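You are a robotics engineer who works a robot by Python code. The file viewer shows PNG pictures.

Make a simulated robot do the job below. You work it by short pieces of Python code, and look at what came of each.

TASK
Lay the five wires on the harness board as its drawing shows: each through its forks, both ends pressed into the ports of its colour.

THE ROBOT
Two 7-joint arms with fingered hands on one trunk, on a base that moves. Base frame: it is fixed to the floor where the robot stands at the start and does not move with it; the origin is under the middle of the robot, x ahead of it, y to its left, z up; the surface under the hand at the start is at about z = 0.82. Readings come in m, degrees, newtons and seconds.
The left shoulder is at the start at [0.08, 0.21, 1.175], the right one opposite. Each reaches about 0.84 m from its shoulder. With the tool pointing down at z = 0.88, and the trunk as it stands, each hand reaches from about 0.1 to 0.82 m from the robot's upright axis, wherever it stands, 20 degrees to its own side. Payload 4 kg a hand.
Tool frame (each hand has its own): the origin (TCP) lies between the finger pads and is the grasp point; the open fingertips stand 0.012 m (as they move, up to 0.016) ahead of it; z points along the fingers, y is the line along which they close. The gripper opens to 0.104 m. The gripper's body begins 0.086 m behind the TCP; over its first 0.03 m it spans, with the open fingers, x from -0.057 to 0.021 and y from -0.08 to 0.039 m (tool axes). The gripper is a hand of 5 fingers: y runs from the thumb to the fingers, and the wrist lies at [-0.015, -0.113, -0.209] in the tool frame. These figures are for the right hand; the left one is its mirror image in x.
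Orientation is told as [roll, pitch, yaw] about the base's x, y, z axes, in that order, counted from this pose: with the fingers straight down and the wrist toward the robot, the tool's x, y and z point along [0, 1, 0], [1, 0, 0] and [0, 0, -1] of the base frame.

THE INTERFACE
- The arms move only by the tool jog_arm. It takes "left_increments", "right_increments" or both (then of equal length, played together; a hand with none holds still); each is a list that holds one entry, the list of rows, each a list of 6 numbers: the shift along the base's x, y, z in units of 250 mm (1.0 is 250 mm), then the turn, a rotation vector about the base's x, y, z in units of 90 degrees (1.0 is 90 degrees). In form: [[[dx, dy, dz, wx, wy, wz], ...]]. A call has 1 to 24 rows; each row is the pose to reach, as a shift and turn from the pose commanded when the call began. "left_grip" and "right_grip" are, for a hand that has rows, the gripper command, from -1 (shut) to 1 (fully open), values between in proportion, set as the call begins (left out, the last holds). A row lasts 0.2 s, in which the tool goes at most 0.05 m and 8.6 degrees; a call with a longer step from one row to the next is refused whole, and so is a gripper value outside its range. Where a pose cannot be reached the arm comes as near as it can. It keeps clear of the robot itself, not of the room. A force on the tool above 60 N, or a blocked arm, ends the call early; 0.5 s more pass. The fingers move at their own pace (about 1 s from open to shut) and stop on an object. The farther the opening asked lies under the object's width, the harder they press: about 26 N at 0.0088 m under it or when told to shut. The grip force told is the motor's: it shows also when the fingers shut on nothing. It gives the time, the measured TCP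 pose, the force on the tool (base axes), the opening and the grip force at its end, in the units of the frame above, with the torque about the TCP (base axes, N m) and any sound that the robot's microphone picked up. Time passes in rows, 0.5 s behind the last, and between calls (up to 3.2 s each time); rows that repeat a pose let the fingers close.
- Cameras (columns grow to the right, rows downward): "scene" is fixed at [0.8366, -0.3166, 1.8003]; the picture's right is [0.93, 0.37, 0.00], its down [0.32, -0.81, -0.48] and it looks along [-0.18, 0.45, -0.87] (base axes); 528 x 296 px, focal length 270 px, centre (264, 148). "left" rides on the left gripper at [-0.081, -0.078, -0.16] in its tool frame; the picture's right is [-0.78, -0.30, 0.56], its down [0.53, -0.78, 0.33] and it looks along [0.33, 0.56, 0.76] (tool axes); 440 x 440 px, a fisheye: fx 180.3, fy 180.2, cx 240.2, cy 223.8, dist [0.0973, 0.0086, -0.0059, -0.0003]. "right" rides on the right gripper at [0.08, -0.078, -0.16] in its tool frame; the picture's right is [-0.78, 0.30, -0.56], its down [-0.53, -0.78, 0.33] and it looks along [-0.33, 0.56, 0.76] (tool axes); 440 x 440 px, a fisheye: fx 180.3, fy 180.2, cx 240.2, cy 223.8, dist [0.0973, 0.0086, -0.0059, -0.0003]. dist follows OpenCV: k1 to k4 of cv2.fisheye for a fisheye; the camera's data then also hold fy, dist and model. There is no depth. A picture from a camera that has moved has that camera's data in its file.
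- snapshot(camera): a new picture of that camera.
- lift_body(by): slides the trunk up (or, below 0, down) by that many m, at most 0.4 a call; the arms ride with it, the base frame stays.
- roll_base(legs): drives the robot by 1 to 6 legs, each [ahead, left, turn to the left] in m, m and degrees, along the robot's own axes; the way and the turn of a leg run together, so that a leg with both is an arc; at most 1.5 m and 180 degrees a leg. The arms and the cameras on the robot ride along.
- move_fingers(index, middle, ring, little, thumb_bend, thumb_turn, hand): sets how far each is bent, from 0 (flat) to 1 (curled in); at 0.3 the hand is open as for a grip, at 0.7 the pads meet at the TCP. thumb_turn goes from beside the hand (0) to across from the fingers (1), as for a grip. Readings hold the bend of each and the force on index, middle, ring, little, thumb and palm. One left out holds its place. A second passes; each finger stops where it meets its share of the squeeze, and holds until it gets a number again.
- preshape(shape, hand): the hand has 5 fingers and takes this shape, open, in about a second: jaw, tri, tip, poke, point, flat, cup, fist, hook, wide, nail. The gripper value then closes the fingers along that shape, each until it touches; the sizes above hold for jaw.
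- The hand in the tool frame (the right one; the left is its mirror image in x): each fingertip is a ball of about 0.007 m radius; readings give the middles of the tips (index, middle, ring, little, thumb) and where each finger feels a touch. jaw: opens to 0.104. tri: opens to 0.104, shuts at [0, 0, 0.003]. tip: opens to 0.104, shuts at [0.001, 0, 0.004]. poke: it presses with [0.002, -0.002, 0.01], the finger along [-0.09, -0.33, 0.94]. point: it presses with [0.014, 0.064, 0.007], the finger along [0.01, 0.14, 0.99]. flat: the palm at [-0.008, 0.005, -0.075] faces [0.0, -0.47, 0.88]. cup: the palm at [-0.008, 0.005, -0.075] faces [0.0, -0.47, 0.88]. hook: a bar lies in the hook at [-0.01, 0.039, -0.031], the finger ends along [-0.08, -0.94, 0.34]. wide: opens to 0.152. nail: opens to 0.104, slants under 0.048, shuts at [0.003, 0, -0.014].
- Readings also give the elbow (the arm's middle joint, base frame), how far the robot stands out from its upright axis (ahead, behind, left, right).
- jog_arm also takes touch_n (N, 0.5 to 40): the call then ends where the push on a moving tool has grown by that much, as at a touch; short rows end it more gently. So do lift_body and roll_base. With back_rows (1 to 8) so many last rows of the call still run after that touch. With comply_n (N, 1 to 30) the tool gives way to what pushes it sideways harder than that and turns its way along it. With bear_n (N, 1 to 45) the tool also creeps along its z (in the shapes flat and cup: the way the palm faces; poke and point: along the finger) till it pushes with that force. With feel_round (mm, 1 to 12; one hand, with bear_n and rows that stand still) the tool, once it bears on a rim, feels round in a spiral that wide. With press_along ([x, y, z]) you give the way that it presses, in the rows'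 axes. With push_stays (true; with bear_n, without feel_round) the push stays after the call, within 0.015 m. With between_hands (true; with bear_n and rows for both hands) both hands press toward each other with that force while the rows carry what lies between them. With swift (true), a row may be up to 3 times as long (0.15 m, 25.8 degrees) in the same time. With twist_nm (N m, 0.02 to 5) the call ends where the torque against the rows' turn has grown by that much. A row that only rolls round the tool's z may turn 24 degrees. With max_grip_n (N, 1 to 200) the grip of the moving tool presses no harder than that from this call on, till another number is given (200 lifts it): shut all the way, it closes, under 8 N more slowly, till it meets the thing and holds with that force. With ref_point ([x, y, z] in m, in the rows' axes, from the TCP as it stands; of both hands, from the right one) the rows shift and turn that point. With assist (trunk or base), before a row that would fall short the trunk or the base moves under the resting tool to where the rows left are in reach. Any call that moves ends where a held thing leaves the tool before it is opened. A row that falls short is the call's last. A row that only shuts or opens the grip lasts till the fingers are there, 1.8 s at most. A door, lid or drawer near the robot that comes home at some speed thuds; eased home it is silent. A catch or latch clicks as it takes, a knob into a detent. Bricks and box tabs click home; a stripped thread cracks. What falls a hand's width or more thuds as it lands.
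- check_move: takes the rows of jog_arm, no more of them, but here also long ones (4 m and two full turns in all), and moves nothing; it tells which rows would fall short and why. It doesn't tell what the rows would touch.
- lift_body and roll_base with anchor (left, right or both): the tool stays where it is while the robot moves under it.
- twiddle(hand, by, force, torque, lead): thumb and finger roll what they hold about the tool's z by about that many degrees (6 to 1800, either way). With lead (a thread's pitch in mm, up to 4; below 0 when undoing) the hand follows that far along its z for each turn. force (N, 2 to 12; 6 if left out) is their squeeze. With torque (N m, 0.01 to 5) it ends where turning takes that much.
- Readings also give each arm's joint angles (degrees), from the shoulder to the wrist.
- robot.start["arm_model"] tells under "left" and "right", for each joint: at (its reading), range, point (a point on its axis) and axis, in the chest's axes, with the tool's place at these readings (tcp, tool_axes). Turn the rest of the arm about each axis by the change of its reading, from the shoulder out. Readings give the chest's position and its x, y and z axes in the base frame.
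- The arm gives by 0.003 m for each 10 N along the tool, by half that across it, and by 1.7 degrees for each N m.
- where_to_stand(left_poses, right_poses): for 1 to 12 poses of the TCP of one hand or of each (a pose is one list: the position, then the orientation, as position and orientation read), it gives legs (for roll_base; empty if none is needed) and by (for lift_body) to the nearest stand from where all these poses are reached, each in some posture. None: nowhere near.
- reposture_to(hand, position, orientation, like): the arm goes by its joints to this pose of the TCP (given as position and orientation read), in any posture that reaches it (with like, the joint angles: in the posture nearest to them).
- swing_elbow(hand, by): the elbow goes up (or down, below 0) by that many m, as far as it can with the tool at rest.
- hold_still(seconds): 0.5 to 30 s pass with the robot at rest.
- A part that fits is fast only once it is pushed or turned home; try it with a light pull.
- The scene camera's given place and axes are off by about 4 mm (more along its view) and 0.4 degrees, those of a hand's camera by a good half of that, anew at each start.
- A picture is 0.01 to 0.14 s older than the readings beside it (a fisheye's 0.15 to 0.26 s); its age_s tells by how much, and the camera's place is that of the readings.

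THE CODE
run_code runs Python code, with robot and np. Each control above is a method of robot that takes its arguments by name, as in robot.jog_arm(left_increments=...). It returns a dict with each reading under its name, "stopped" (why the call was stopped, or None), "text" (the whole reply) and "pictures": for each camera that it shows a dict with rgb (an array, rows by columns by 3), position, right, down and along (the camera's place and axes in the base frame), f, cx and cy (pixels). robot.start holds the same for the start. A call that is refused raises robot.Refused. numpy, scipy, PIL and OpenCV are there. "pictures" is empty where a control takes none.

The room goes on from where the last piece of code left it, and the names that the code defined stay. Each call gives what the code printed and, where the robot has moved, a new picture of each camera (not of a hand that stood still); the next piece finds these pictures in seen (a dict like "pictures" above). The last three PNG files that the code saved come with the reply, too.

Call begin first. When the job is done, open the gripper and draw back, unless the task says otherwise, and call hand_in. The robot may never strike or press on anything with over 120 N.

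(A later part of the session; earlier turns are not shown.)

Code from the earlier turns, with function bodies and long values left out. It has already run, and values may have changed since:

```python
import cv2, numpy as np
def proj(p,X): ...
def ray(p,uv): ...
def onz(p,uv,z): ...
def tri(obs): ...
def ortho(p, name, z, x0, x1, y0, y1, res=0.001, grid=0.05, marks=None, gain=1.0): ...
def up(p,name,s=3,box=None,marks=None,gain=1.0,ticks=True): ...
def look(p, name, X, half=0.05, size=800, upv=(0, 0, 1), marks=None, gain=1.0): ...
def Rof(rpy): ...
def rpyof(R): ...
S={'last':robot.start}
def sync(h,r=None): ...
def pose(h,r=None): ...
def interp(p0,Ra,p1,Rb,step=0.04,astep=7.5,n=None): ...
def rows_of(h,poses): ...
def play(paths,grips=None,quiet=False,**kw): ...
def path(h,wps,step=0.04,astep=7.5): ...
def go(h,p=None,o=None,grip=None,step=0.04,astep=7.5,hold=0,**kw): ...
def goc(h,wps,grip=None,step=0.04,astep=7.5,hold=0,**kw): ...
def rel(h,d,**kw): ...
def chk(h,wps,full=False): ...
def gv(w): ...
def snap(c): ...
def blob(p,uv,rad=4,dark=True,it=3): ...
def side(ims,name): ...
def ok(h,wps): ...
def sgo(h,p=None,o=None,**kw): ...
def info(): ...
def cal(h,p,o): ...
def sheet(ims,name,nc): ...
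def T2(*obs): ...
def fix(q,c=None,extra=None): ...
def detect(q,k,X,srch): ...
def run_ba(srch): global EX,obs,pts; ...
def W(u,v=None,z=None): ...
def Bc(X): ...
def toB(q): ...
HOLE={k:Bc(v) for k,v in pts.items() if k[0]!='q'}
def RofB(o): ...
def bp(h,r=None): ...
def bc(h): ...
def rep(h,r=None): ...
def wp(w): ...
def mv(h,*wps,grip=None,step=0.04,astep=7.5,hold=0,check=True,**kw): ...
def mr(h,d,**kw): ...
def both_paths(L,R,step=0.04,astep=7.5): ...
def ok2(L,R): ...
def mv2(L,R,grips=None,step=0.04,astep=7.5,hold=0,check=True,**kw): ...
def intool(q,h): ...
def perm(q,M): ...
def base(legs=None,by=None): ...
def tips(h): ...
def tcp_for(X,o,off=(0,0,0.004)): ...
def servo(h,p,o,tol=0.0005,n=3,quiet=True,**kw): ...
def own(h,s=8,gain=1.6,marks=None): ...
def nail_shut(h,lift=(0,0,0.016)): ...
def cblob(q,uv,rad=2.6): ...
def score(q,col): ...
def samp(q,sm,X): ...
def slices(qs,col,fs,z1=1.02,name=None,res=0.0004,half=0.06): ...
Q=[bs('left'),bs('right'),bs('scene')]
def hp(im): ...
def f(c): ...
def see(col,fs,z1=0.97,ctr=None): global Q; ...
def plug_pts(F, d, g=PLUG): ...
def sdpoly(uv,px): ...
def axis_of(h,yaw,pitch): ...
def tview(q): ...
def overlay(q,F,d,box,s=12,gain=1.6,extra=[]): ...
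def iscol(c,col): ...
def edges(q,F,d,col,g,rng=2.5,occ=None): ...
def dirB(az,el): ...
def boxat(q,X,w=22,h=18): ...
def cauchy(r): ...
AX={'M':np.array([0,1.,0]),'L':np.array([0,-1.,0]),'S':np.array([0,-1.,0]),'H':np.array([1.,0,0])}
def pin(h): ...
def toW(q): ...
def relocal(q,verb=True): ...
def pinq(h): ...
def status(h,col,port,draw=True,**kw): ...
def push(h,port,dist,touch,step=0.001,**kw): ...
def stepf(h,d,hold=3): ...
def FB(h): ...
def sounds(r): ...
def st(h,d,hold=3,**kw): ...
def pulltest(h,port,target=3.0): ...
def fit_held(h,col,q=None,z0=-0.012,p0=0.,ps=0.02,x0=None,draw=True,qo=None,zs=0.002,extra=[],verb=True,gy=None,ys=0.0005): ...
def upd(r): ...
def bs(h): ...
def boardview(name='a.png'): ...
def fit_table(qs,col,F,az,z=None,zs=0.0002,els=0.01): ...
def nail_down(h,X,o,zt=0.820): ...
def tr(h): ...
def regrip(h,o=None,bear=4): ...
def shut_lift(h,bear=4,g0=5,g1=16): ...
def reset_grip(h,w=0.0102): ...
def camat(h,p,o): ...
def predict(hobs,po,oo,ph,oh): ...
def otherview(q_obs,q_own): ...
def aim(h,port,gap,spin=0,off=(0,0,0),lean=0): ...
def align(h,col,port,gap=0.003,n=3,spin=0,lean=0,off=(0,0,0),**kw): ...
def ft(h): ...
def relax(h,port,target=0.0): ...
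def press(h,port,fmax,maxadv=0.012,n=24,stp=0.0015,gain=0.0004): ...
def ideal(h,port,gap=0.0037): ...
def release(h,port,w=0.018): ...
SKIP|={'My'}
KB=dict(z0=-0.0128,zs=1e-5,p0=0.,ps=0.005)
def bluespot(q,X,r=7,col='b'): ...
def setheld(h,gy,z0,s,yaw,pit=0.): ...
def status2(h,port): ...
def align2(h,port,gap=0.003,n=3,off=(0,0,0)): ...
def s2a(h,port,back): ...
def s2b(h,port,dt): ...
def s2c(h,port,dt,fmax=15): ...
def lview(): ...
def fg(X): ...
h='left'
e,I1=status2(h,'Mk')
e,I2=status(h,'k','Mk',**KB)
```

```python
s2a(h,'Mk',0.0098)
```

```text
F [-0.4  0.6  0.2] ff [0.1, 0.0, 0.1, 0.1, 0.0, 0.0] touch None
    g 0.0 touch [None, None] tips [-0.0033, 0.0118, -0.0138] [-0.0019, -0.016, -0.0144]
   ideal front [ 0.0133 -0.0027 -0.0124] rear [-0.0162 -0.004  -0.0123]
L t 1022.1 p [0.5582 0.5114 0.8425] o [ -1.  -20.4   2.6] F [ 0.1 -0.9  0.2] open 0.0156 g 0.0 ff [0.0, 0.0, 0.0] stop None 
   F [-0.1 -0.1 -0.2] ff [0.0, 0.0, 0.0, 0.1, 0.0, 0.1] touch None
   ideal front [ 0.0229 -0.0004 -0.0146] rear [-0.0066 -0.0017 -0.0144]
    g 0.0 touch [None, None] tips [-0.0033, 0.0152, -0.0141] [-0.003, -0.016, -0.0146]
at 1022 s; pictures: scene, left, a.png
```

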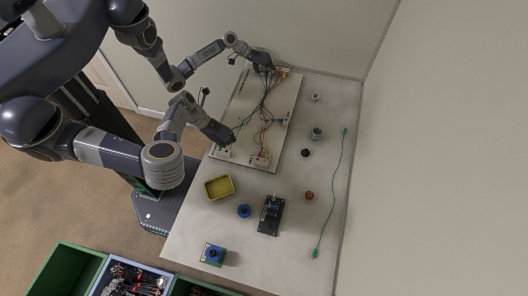

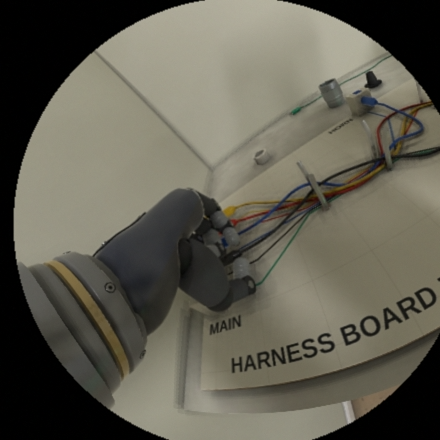

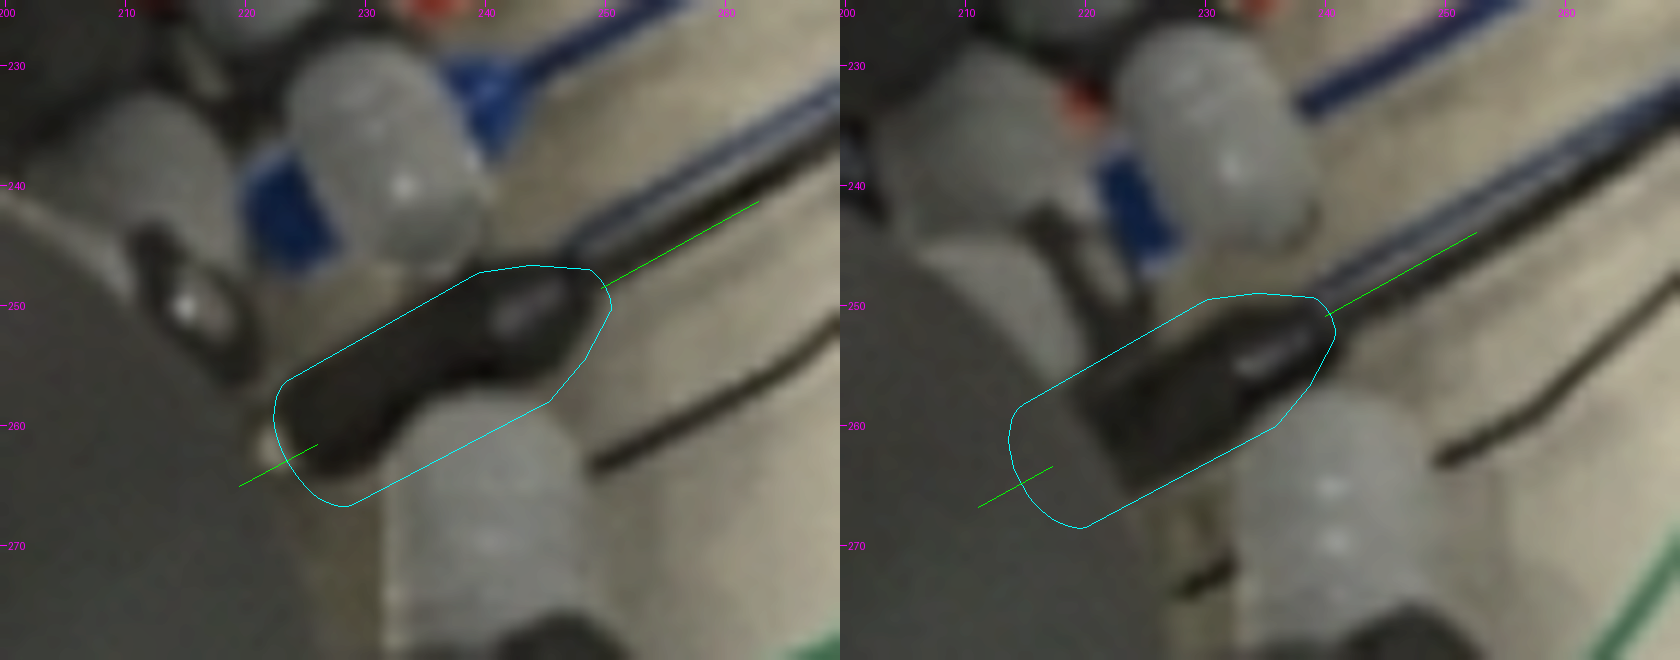

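```python
print(s2c(h,'Mk',[0.0008,0,0.0],fmax=16))
```

```text
F [ 0.2 -0.   0.4] ff [0.1, 0.0, 0.0, 0.0, 0.0, 0.0] touch None
    g 4.1 touch [[-0.0006, 0.0031, -0.0121], [-0.0005, -0.0072, -0.0142]] tips [-0.0043, 0.0081, -0.0126] [-0.0037, -0.012, -0.0147]
   F [-0.  -0.8  0.3] ff [3.2, 0.0, 0.0, 0.0, 3.0, 0.0] touch [[-0.0006, 0.0031, -0.0121], None, None, None, [-0.0005, -0.0072, -0.0142]]
    g 12.1 touch [[-0.0012, 0.0023, -0.0124], [-0.0005, -0.0052, -0.015]] tips [-0.0042, 0.0072, -0.0142] [-0.0026, -0.0109, -0.0162]
   F [ 0.  -1.9 -0. ] ff [10.5, 0.0, 0.0, 0.1, 9.7, 0.0] touch [[-0.0012, 0.0023, -0.0124], None, None, None, [-0.0005, -0.0052, -0.015]]
   ideal front [ 0.0232 -0.0003 -0.0145] rear [-0.0063 -0.0016 -0.0144]
sep 0.018099999999999998
   p [0.5581 0.5112 0.8423] F [ 0.2 -3.3  0.1] open 0.0042 [] 
   p [0.5583 0.5099 0.8432] F [-0.1 -6.4  0.1] open 0.0042 [] 
    g 20.1 touch [[-0.0022, 0.0025, -0.0131], [-0.0007, -0.0051, -0.0134]] tips [-0.0042, 0.0072, -0.0142] [-0.0031, -0.0099, -0.0158]
   F [-0.2 -6.6  0. ] ff [17.4, 0.0, 0.1, 0.0, 17.7, 0.0] touch [[-0.0022, 0.0025, -0.0131], None, None, None, [-0.0007, -0.0051, -0.0134]]
   p [0.5586 0.5101 0.8433] F [-0.4 -8.1 -0.3] open 0.0028 [] 
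   p [0.5587 0.5103 0.8436] F [-0.3 -9.8  0. ] open 0.0028 [] 
   p [0.5601 0.5096 0.8435] F [  0.  -11.2  -0.1] open 0.0028 [] 
   p [0.5603 0.51   0.8433] F [ -0.3 -12.7  -0.2] open 0.0028 [] 
   p [0.5596 0.5111 0.8433] F [ -0.1 -14.2   0.1] open 0.003 [] 
   p [0.5602 0.5145 0.8434] F [ -0.2 -12.5   0.2] open 0.003 ['heard: snap'] 
   F [ -0.2 -12.5   0.2] ff [20.9, 0.1, 0.0, 0.1, 19.2, 0.0] touch [[-0.002, 0.0036, -0.0123], None, None, None, [-0.0024, -0.0051, -0.0141]]
    g 19.9 touch [[-0.002, 0.0036, -0.0123], [-0.0024, -0.0051, -0.0141]] tips [-0.0042, 0.0072, -0.0142] [-0.0055, -0.0101, -0.016]
   ideal front [ 0.0216 -0.0025 -0.0129] rear [-0.0079 -0.0035 -0.0127]
snap
at 1035 s; pictures: scene, left, a.png
```

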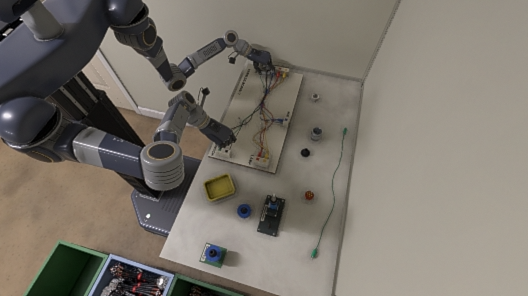

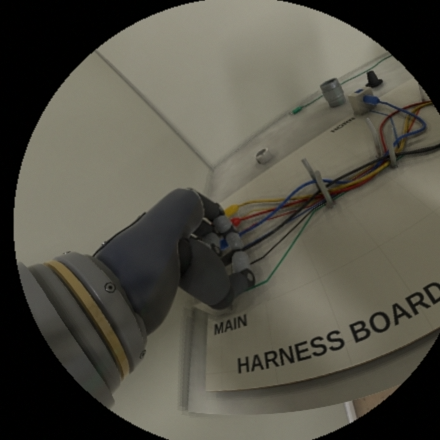

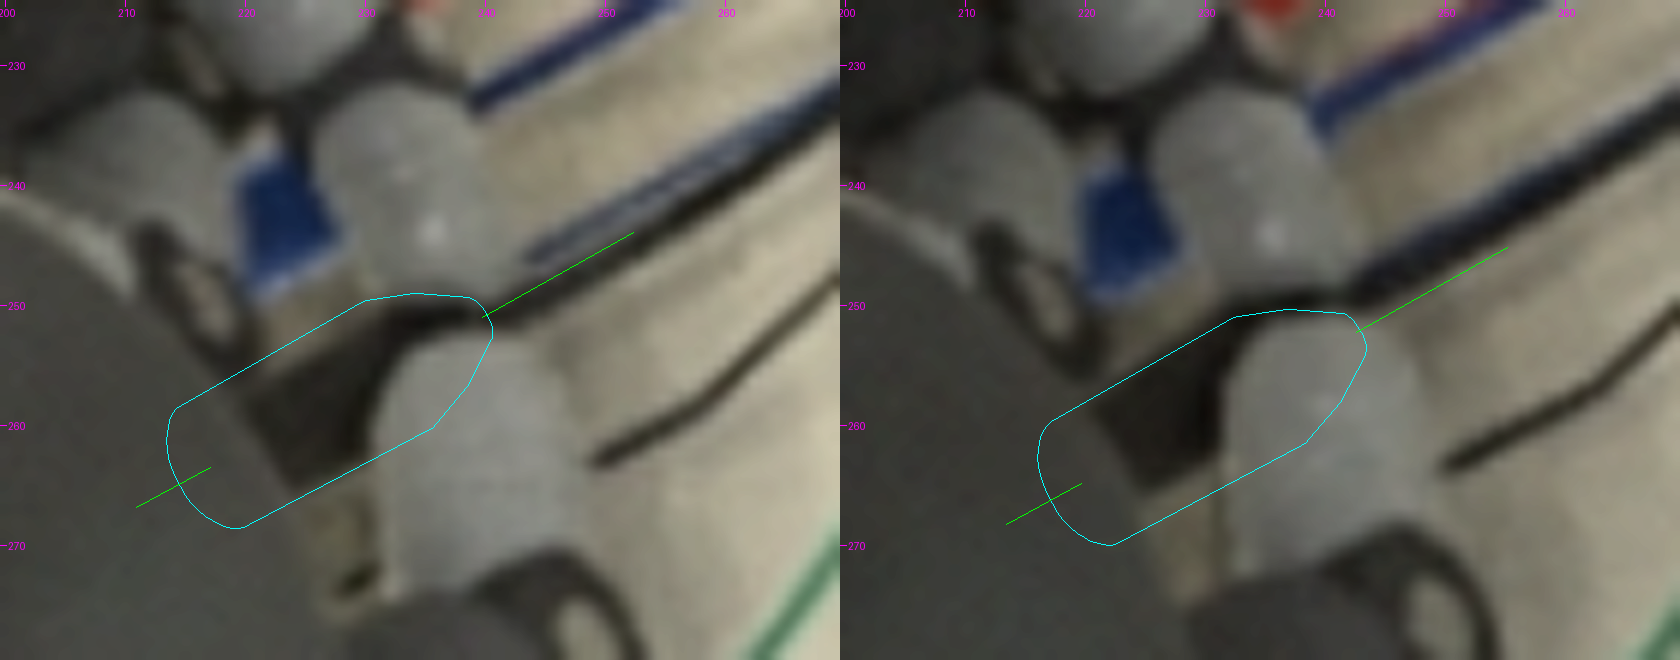

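```python
def finish(h,port,fwd=0.007,w=0.015):
    a=AX[port[0]]
    st(h,a*0.0012); relax(h,port,0)
    mv(h,None,grip=gv(0.0145),hold=5,quiet=True)
    mr(h,a*fwd,step=0.003,hold=1,touch_n=3,check=False,quiet=True)
    mv(h,None,grip=-1,hold=6,max_grip_n=10,quiet=True); tr(h)
    print('pull',pulltest(h,port,3.5))
    relax(h,port,0); release(h,port,w); SKIP.add(port)
finish(h,'Mk')
mv(h,([0.535,0.49,0.95],[0,-10,0]),step=0.015)
see('k',[1,2,4],0.93,ctr=[[0.575,0.43,0.86],[0.545,0.22,0.87]])
look(Q[0],'c.png',HOLE['Mb']+[0.0,-0.01,0],0.06,700,gain=1.4)
```

```text
p [0.5603 0.5145 0.8434] F [ -1.1 -12.5   0.5] open 0.003 [] 
   p [0.5598 0.5143 0.8434] F [ 0.1 -8.7 -0.3] open 0.0032 [] 
   p [0.5586 0.5134 0.8443] F [ 0.5 -3.6 -0.1] open 0.0025 [] 
   p [0.5587 0.513  0.8448] F [-0.7 -1.9  0.3] open 0.0024 [] 
   p [0.5571 0.5123 0.8429] F [-0.1 -0.6 -0.4] open 0.0022 [] 
    g 9.7 touch [[-0.0043, 0.0054, -0.0153], [-0.0033, -0.0071, -0.0149]] tips [-0.0045, 0.0087, -0.014] [-0.0038, -0.0119, -0.0163]
   p [0.5587 0.5194 0.8433] F [-0.7  2.7 -0.3] open 0.007 [] 
   p [0.5582 0.519  0.8431] F [0.2 3.7 0.2] open 0.0069 [] 
   p [0.5585 0.5195 0.8434] F [-0.   1.6  0.4] open 0.0065 [] 
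pull 3.710138657498873
   p [0.5584 0.5199 0.8434] F [-0.3  0.3 -0.2] open 0.0065 [] 
   F [ 0.2 -0.2  0. ] ff [0.2, 0.1, 0.0, 0.0, 0.0, 0.0] touch None
L t 1053.0 p [0.5434 0.5211 0.8851] o [ -1.  -20.5   2.7] F [ 0.2 -0.7  0.3] open 0.015 g 0.0 ff [0.0, 0.0, 0.1] stop None 
L t 1054.5 p [0.5357 0.4894 0.9511] o [  0.  -10.3   0.2] F [0.7 0.2 0.6] open 0.015 g 0.0 ff [0.0, 0.0, 0.1] stop None
at 1054 s; pictures: scene, left, a.png, b.png, c.png
```

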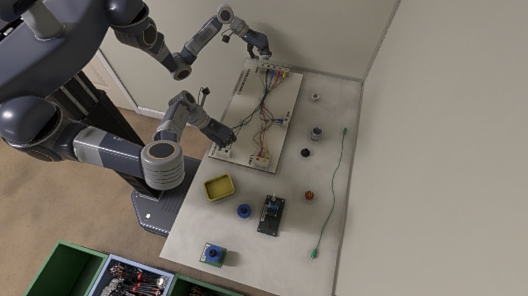

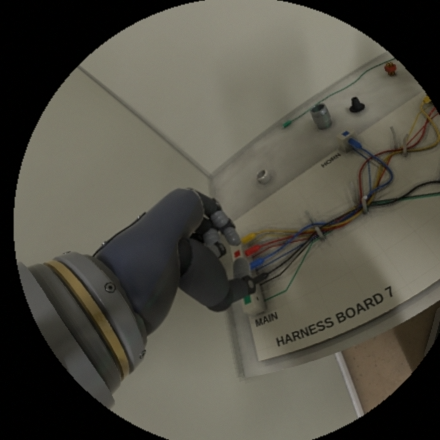

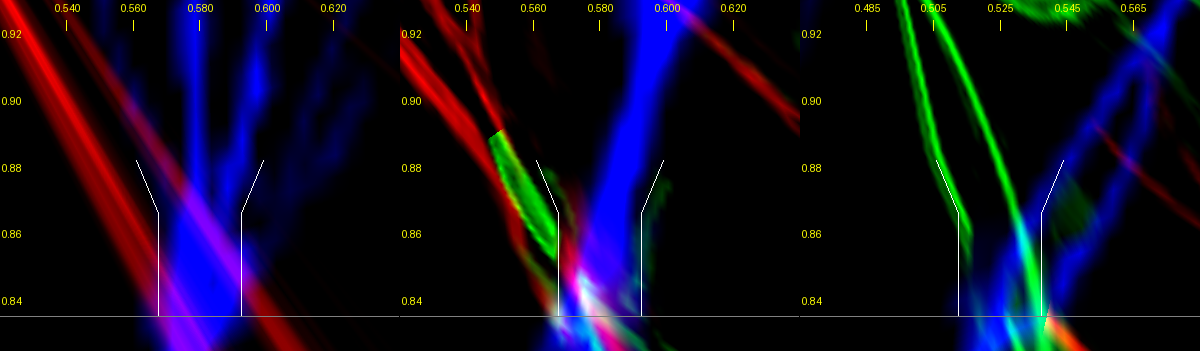

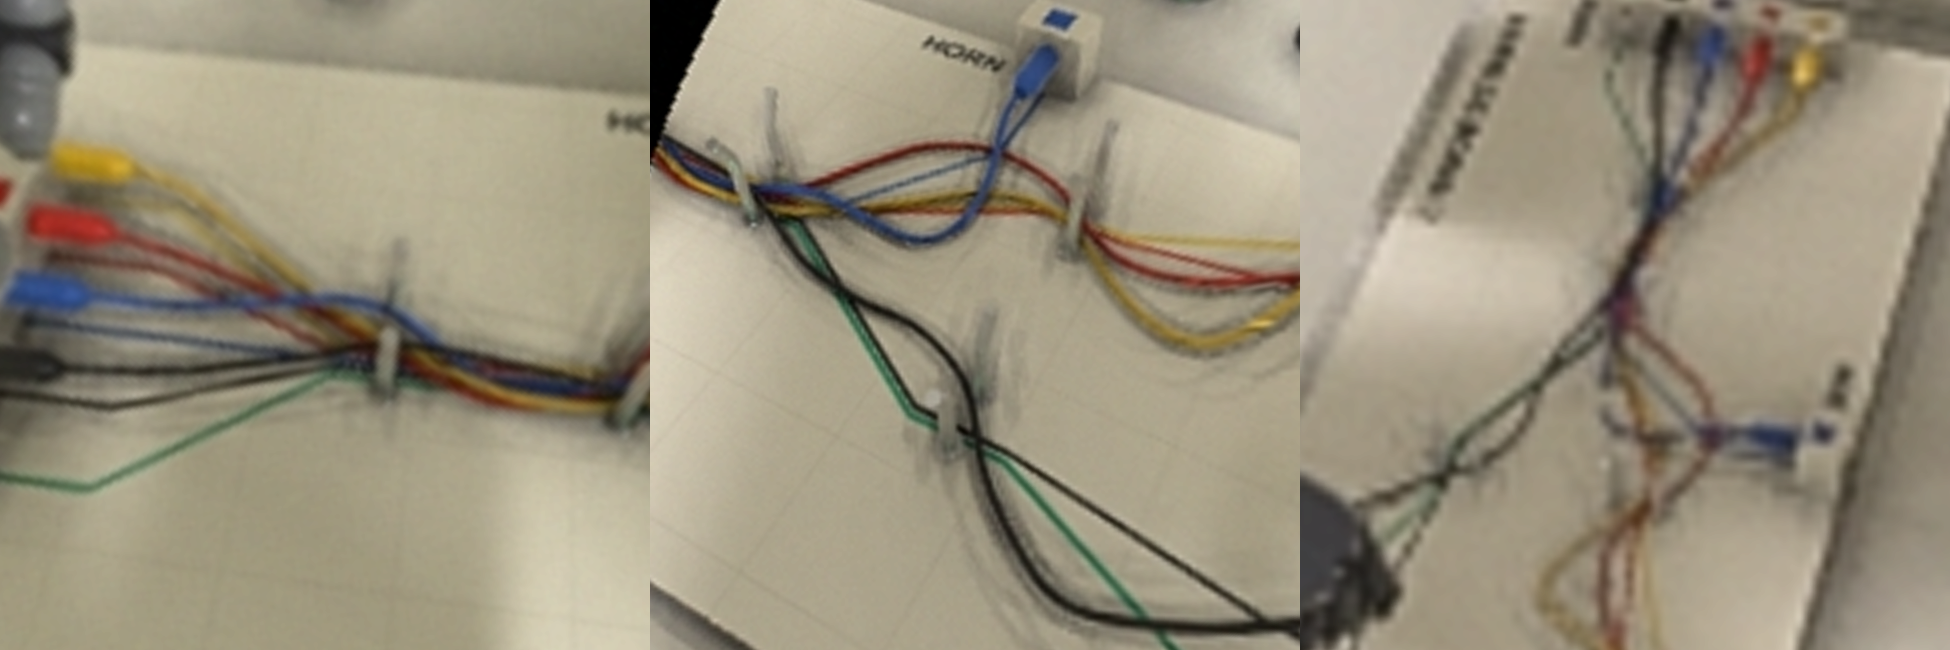

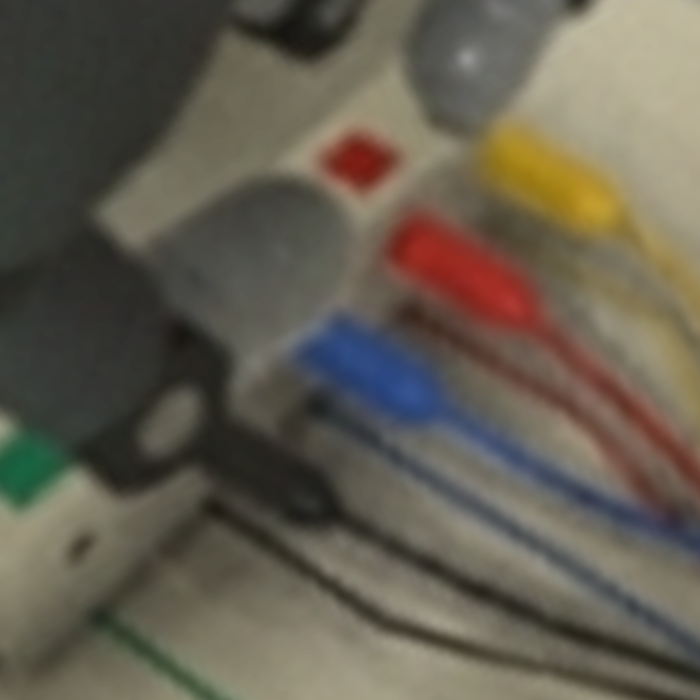

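```python
mv('left',([0.52,0.42,1.0],[0,0,0]))
h='right'
fit_held(h,'k',draw=False,**KB); tr(h)
p,R=aim(h,'Sk',0.008,spin=0); print(p,rpyof(R))
mv(h,(p+[0,0,0.04],R),step=0.008,astep=3,hold=1)
r=mv(h,(p+[0,0,0.001],R),step=0.004,hold=2,touch_n=2.5); ft(h)
e,I=status(h,'k','Sk',**KB); see('k',[1,2,4],0.93,ctr=[[0.545,0.22,0.86],[0.53,0.17,0.86]]); I.save('c.png')
```

```text
L t 1055.5 p [0.5213 0.4202 1.0014] o [ 0.  -0.2 -0. ] F [-0.5  0.4  0.5] open 0.015 g 0.1 ff [0.0, 0.1, 0.0] stop None 
  right inl 65 / 83 grip y,z [-0.002  -0.0128] fing y -0.0015 sep 0.0215 front 0.0151 yaw,pitch [6.5 0. ] tip [-0.0204  0.0007 -0.0128]
    g 9.9 touch [[0.0041, 0.0038, -0.0137], [0.0025, -0.0067, -0.0151]] tips [0.0044, 0.0093, -0.0137] [0.0033, -0.0122, -0.0144]
[0.5166 0.0951 0.8423] [-0.0214 -0.0012 -6.5297]
R t 1057.4 p [0.516  0.0969 0.8815] o [-0.2 -0.3 -6.1] F [ 0.3 -0.7  0.6] open 0.0058 g 10.1 ff [9.1, 0.0, 9.2] stop None 
R t 1059.9 p [0.5168 0.0949 0.8421] o [-0.2 -0.3 -6.1] F [ 0.2 -0.7 -0.4] open 0.0058 g 10.0 ff [9.2, 0.0, 9.4] stop None 
   F [0.2 0.4 0.5] ff [9.2, 0.0, 0.0, 0.1, 9.4, 0.0] touch [[0.0046, 0.005, -0.014], None, None, None, [0.0029, -0.0069, -0.0143]]
  right inl 54 / 73 grip y,z [-0.0023 -0.0128] fing y -0.0015 sep 0.0215 front 0.0152 yaw,pitch [1.8 0. ] tip [-0.0207 -0.0016 -0.0128]
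   pin-hole [-0.0019  0.0086  0.0014]
at 1060 s; pictures: scene, right, left, a.png, b.png, c.png
```

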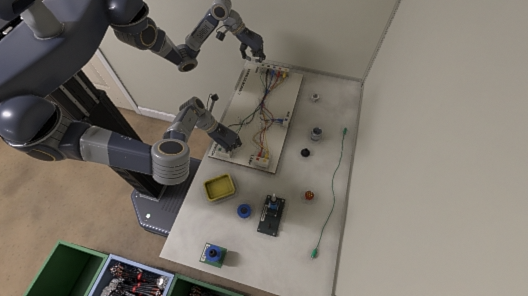

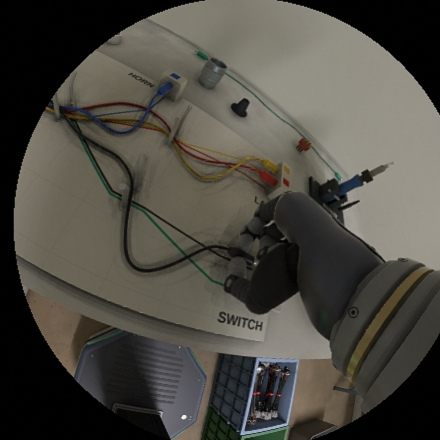

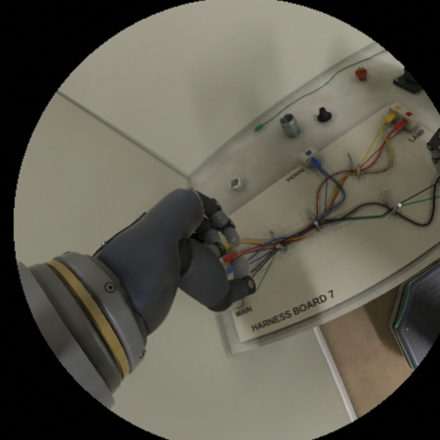

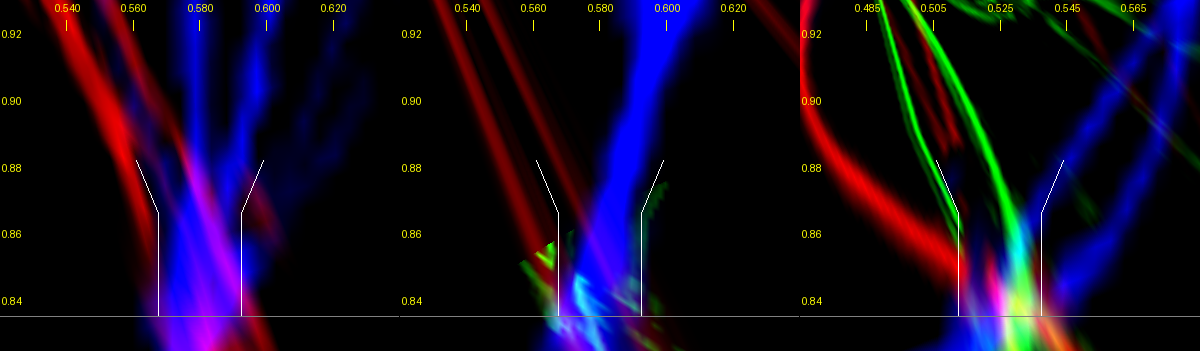

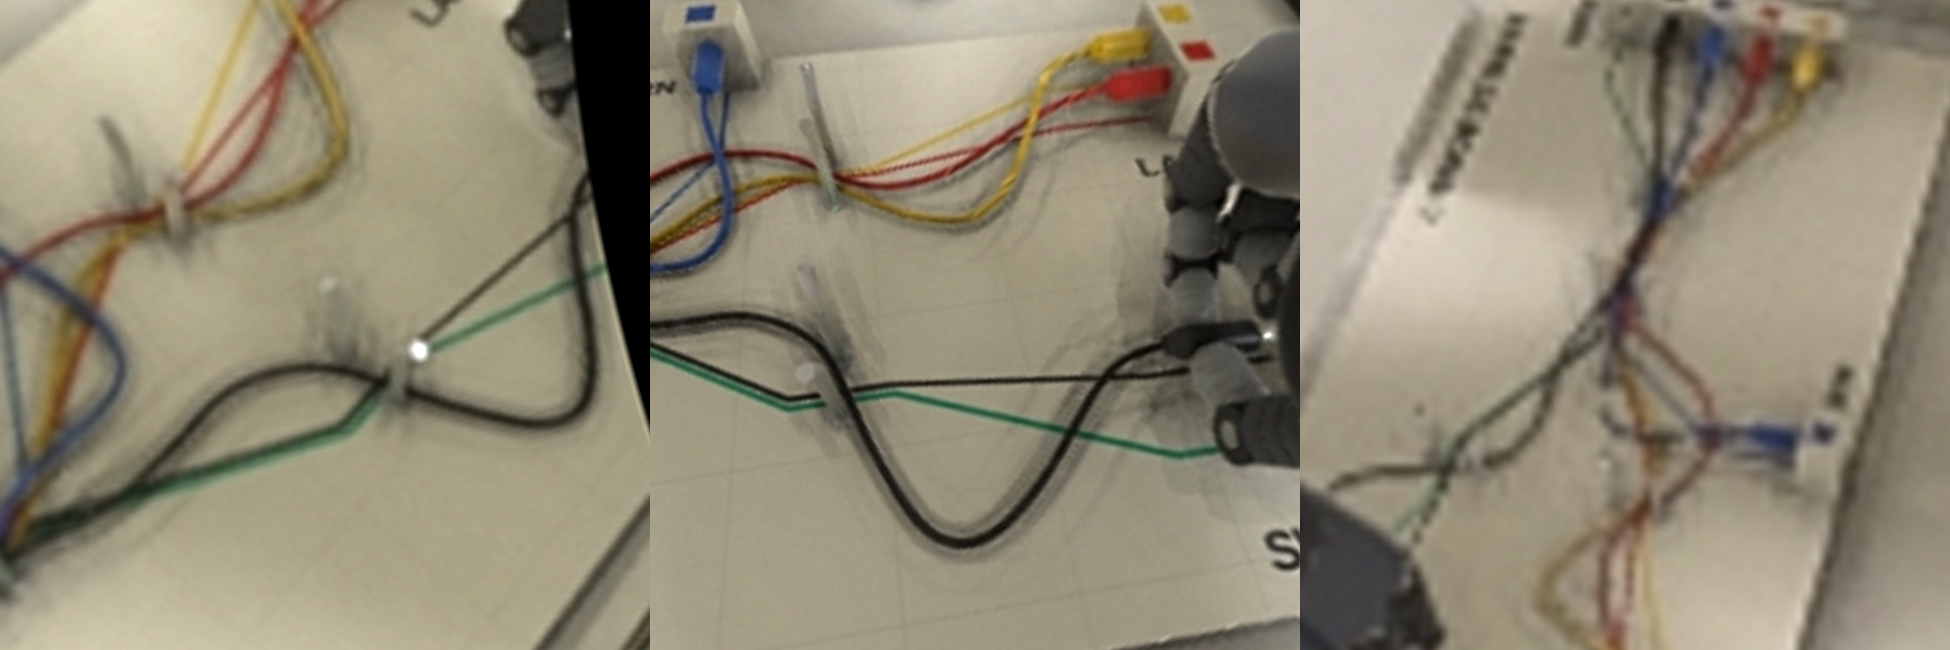

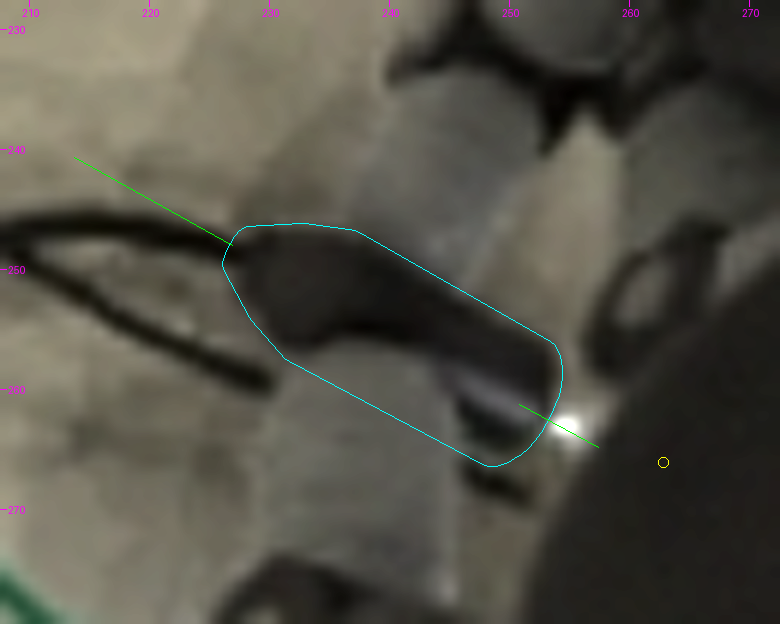

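```python
setheld(h,-0.0022,-0.0128,0.0152,3.3)
p,R=aim(h,'Sk',0.006,spin=0)
mv(h,(p,R),step=0.003,astep=2,hold=2,touch_n=3)
I0=align2(h,'Sk',0.003); ft(h)
push(h,'Sk',0.009,3); ft(h)
e,I1=status2(h,'Sk')
print(press(h,'Sk',5.5,0.005,stp=0.001)); ft(h)
e,I2=status(h,'k','Sk',**KB); side([I0,I2],'a.png')
```

```text
R t 1060.9 p [0.5182 0.0947 0.8417] o [-0.2  0.  -3.3] F [-0.5 -0.3  1.1] open 0.0058 g 9.9 ff [9.2, 0.0, 9.2] stop None 
   pin-hole [ 0.0005  0.006  -0.0001]
   pin-hole [ 0.0004  0.0032 -0.0003]
   F [-0.1  0.3 -0. ] ff [9.2, 0.1, 0.1, 0.1, 9.2, 0.2] touch [[0.0044, 0.0045, -0.0144], None, None, None, [0.0032, -0.0072, -0.015]]
R t 1064.2 p [0.5173 0.0836 0.841 ] o [ 0.   0.  -3.3] F [-0.3  2.  -0.6] open 0.0058 g 10.2 ff [8.1, 0.1, 8.4] stop stopped in row 9 (right hand): the force on the tool changed by as much as was asked; the commanded pose now lies on the row's line, as far along as the tool got 
   F [-0.3  2.  -0.6] ff [8.1, 0.1, 0.0, 0.0, 8.4, 0.0] touch [[0.004, 0.0047, -0.0135], None, None, None, [0.0024, -0.0086, -0.0151]]
   pin-hole [-0.0002 -0.0022  0.0005]
   p [0.5173 0.0836 0.841 ] F [-0.4  1.9 -0.2] open 0.0058 [] 
   p [0.5173 0.0845 0.8417] F [ 0.1  3.7 -0.3] open 0.0058 [] 
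   p [0.5171 0.0839 0.8428] F [ 0.4  5.1 -0.1] open 0.0058 [] 
   p [0.5167 0.0831 0.8411] F [0.2 5.3 0.2] open 0.0058 [] 
   p [0.516  0.0826 0.8417] F [0.5 6.7 0.3] open 0.0058 [] 
force
   F [0.5 6.7 0.3] ff [9.0, 0.0, 0.1, 0.0, 8.3, 0.0] touch [[0.0039, 0.003, -0.0135], None, None, None, [0.0041, -0.0078, -0.0151]]
  right inl 45 / 70 grip y,z [-0.0027 -0.0128] fing y -0.0018 sep 0.0208 front 0.0147 yaw,pitch [6.2 0. ] tip [-0.02   -0.0001 -0.0128]
   pin-hole [ 0.0008 -0.0043  0.0003]
at 1069 s; pictures: scene, right, a.png
```

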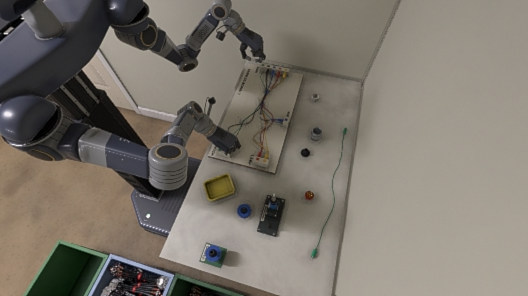

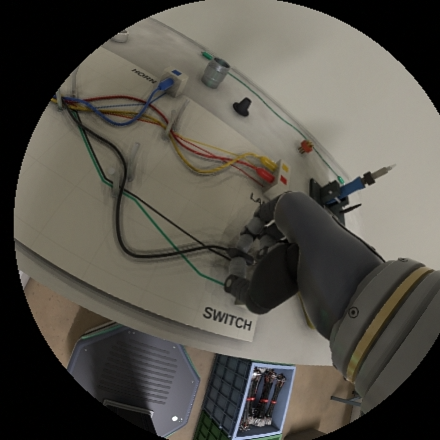

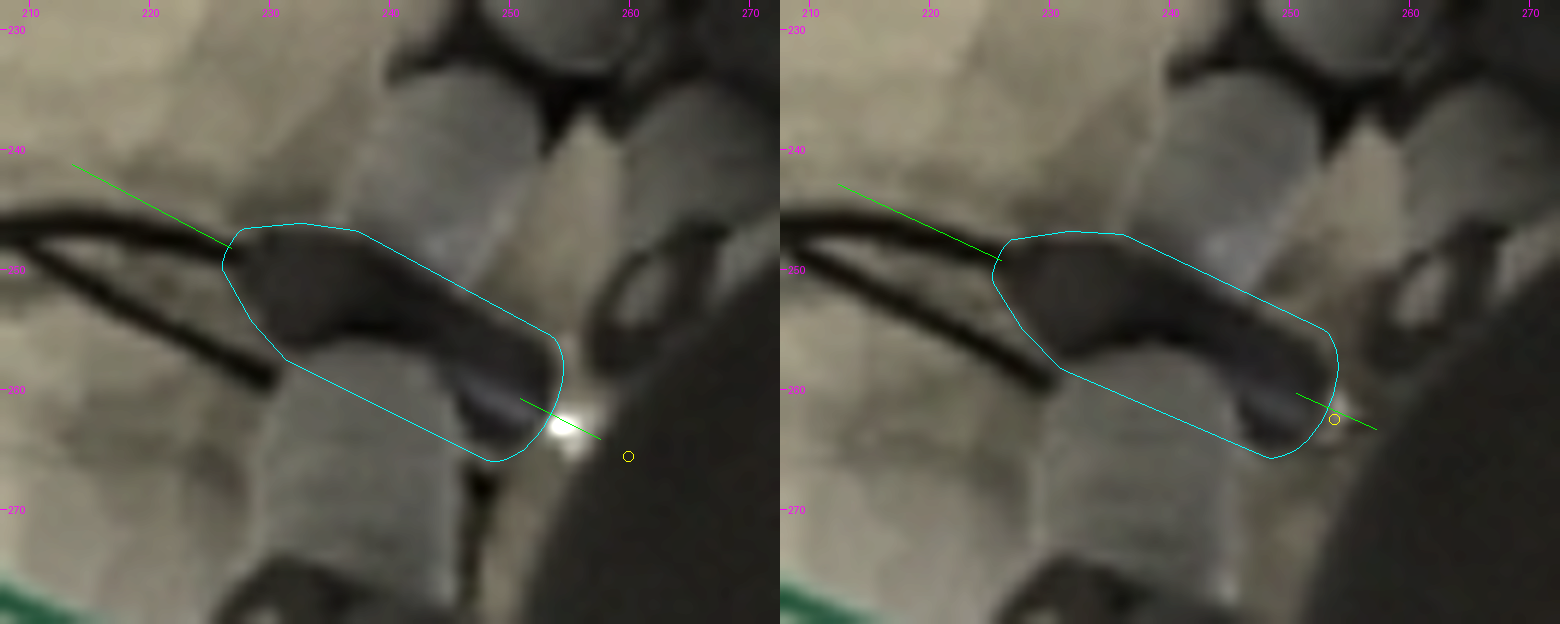

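```python
print(press(h,'Sk',8.2,0.003,stp=0.001)); ft(h)
relax(h,'Sk',0)
e,I2=status(h,'k','Sk',**KB); I2.save('b.png')
```

```text
p [0.5161 0.0822 0.8417] F [0.8 7.4 0.1] open 0.0058 [] 
   p [0.5166 0.0816 0.8423] F [0.3 7.5 0.1] open 0.0056 [] 
   p [0.5174 0.0812 0.8411] F [0.  8.6 0.3] open 0.0056 [] 
force
   F [0.  8.6 0.3] ff [9.0, 0.1, 0.0, 0.1, 8.7, 0.0] touch [[0.004, 0.0038, -0.0144], None, None, None, [0.0037, -0.008, -0.0143]]
   p [0.5183 0.0818 0.8419] F [-0.6  3.9  0.5] open 0.0056 [] 
   p [0.5177 0.0823 0.84  ] F [-0.3  1.1 -0. ] open 0.0055 [] 
   p [0.5177 0.0824 0.84  ] F [-0.6  0.5  0.2] open 0.0055 [] 
  right inl 47 / 72 grip y,z [-0.0031 -0.0128] fing y -0.0029 sep 0.0194 front 0.0148 yaw,pitch [4. 0.] tip [-0.0203 -0.0014 -0.0128]
   pin-hole [-0.001  -0.0044 -0.    ]
at 1074 s; pictures: scene, b.png
```

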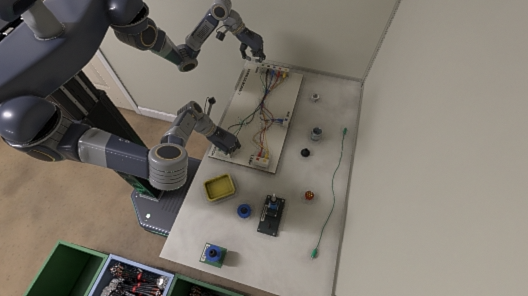

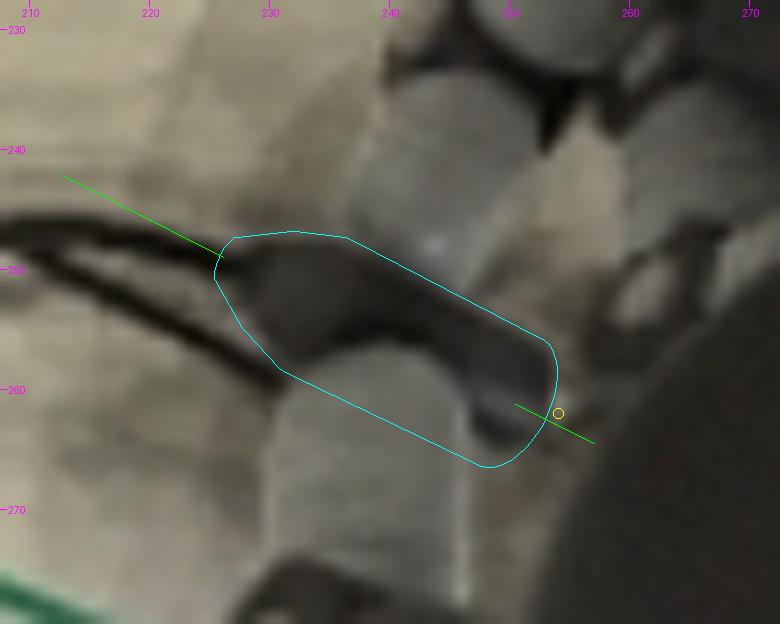

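```python
s2a(h,'Sk',0.0098)
```

```text
F [-0.3  0.8  0.7] ff [0.0, 2.4, 0.1, 0.1, 0.2, 0.0] touch [None, [-0.0143, 0.0161, -0.0243], None, None, None]
    g 0.1 touch [None, None] tips [0.0044, 0.015, -0.0136] [0.0022, -0.0158, -0.0151]
   ideal front [-0.0128 -0.0006 -0.0119] rear [ 0.0167 -0.0023 -0.012 ]
R t 1077.9 p [0.5177 0.0924 0.8429] o [ 0.   0.  -3.3] F [ 0.   0.3 -0.4] open 0.0144 g 0.1 ff [0.0, 0.0, 0.0] stop None 
   F [ 0.2 -0.2 -0.2] ff [0.0, 0.0, 0.0, 0.0, 0.0, 0.1] touch None
   ideal front [-0.0218 -0.0006 -0.0123] rear [ 0.0077 -0.0023 -0.0124]
    g 0.1 touch [None, None] tips [0.0044, 0.015, -0.0136] [0.0022, -0.0158, -0.0151]
at 1078 s; pictures: scene, right, a.png
```

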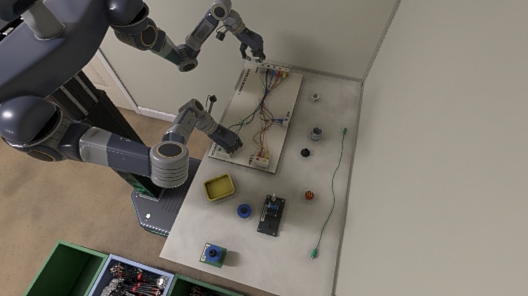

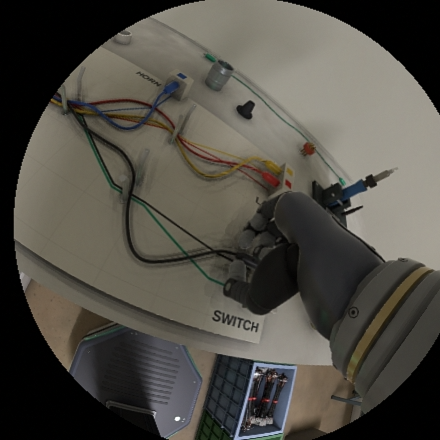

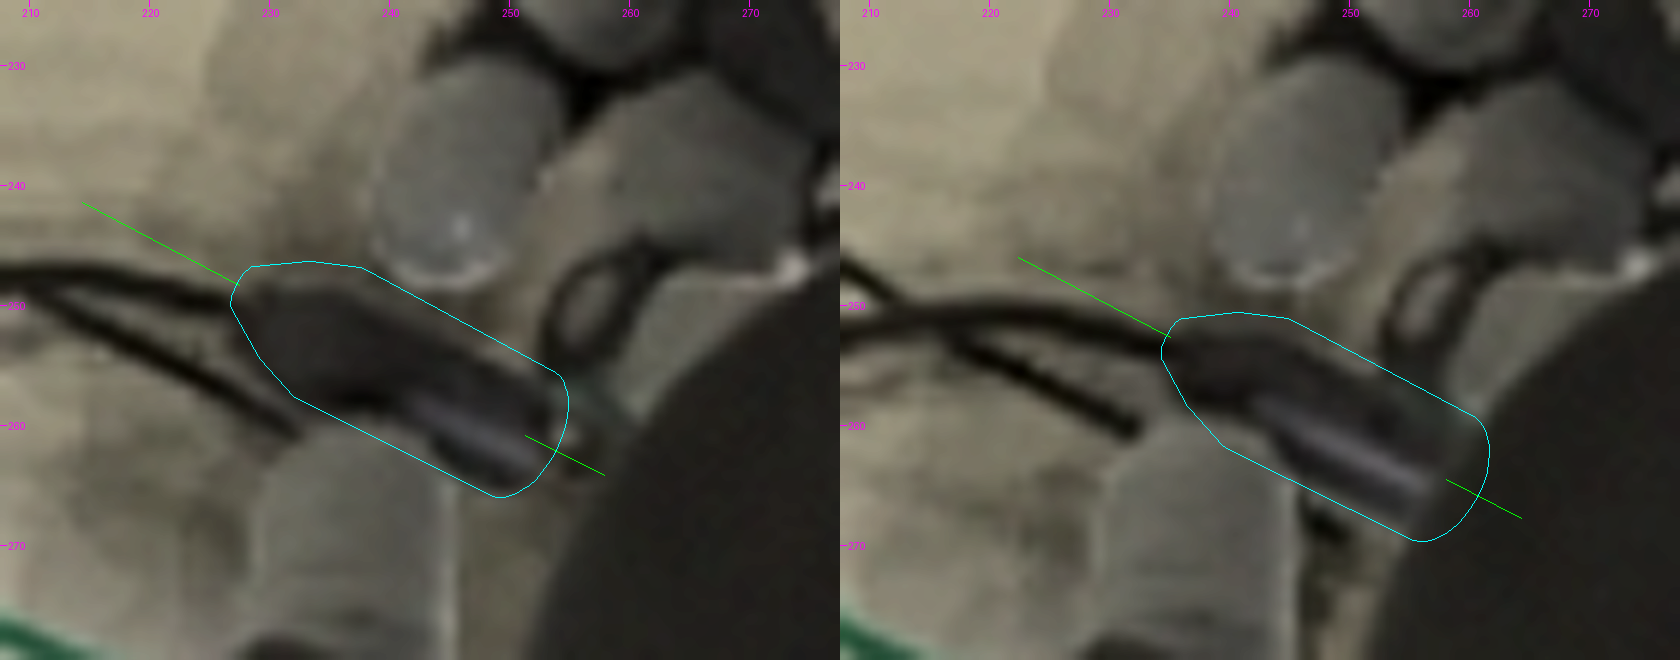

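```python
def onaxis(h,port):
    q=relocal(bs(h),verb=False); p,R=q['tcp']; a=AX[port[0]]; T=S['last'][h+'_touch']
    if not T or T[0] is None or T[4] is None: print('no touch'); return np.zeros(3)
    m=(np.array(T[0])+np.array(T[4]))/2+[0,0,0.0007]; X=p+R@m; e=HOLE[port]-X; e-=a*(e@a); print('   axis err',e); return e
def s2d(h,port,dt,fmax=16):
    R=bc(h)[1]
    r=mr(h,R@np.array(dt),step=0.003,hold=2,check=False,quiet=True); ft(h)
    for g in (6,12):
        mv(h,None,grip=-1,hold=5,max_grip_n=g,quiet=True); tr(h); ft(h)
    t=S['last'][h+'_fingertips']; sep=t[0][1]-t[4][1]; print('sep',sep)
    if not 0.0135<sep<0.0225: ideal(h,port,0.004).save('a.png'); return 'grip?'
    x=press(h,port,3.5,0.004)
    mv(h,None,grip=-1,hold=5,max_grip_n=20,quiet=True); tr(h); ft(h)
    e=onaxis(h,port)
    if np.linalg.norm(e)>0.0012: st(h,np.clip(e,-0.004,0.004))
    I1=ideal(h,port,0.004)
    x=press(h,port,fmax,0.007,gain=0.0002); ft(h); tr(h)
    side([I1,ideal(h,port,0.0)],'a.png'); return x
print(s2d(h,'Sk',[0,-0.001,0.002]))
```

```text
F [-0.4 -0.1 -0.2] ff [0.0, 0.1, 0.0, 0.0, 0.0, 0.1] touch None
    g 3.2 touch [[0.0009, 0.0048, -0.0142], [0.0012, -0.0068, -0.0152]] tips [0.0042, 0.01, -0.0137] [0.0029, -0.0125, -0.0162]
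   F [0.  0.5 0.2] ff [1.8, 0.0, 0.1, 0.0, 2.3, 0.0] touch [[0.0009, 0.0048, -0.0142], None, None, None, [0.0012, -0.0068, -0.0152]]
    g 5.1 touch [[0.0009, 0.0052, -0.0136], [0.0003, -0.0066, -0.0149]] tips [0.0038, 0.0092, -0.014] [0.0027, -0.0124, -0.0146]
   F [-0.2  1.6  0.3] ff [4.0, 0.0, 0.1, 0.0, 4.1, 0.0] touch [[0.0009, 0.0052, -0.0136], None, None, None, [0.0003, -0.0066, -0.0149]]
sep 0.0216
   p [0.5169 0.0931 0.8377] F [-0.4  3.6  0.1] open 0.0056 [] 
    g 19.9 touch [[0.002, 0.0039, -0.0133], [0.001, -0.0058, -0.0146]] tips [0.0039, 0.0076, -0.0136] [0.0026, -0.011, -0.0157]
   F [0.3 4.4 0.2] ff [17.9, 0.1, 0.0, 0.1, 16.2, 0.1] touch [[0.002, 0.0039, -0.0133], None, None, None, [0.001, -0.0058, -0.0146]]
   axis err [-0.0004  0.      0.0016]
   p [0.5169 0.0933 0.8412] F [ 0.2  4.9 -0.5] open 0.0035 [] 
   ideal front [-0.023   0.0004 -0.0133] rear [ 0.0065 -0.0013 -0.0134]
   p [0.5168 0.0931 0.8417] F [0.8 7.6 0. ] open 0.0038 [] 
   p [0.5165 0.0929 0.8425] F [ 1.  10.   0.1] open 0.0038 [] 
   p [0.5155 0.0925 0.8416] F [ 1.8 11.7 -0.7] open 0.0039 [] 
   p [0.5169 0.0885 0.8405] F [ 0.4  8.7 -0. ] open 0.0043 ['heard: snap'] 
   F [ 0.4  8.7 -0. ] ff [19.5, 0.0, 0.1, 0.1, 17.4, 0.0] touch [[0.0027, 0.0036, -0.0139], None, None, None, [0.0018, -0.0064, -0.016]]
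    g 19.6 touch [[0.0027, 0.0036, -0.0139], [0.0018, -0.0064, -0.016]] tips [0.0056, 0.0068, -0.0137] [0.0036, -0.0109, -0.016]
   ideal front [-0.0219  0.0011 -0.0129] rear [ 0.0076 -0.0005 -0.013 ]
snap
at 1089 s; pictures: scene, right, a.png
```

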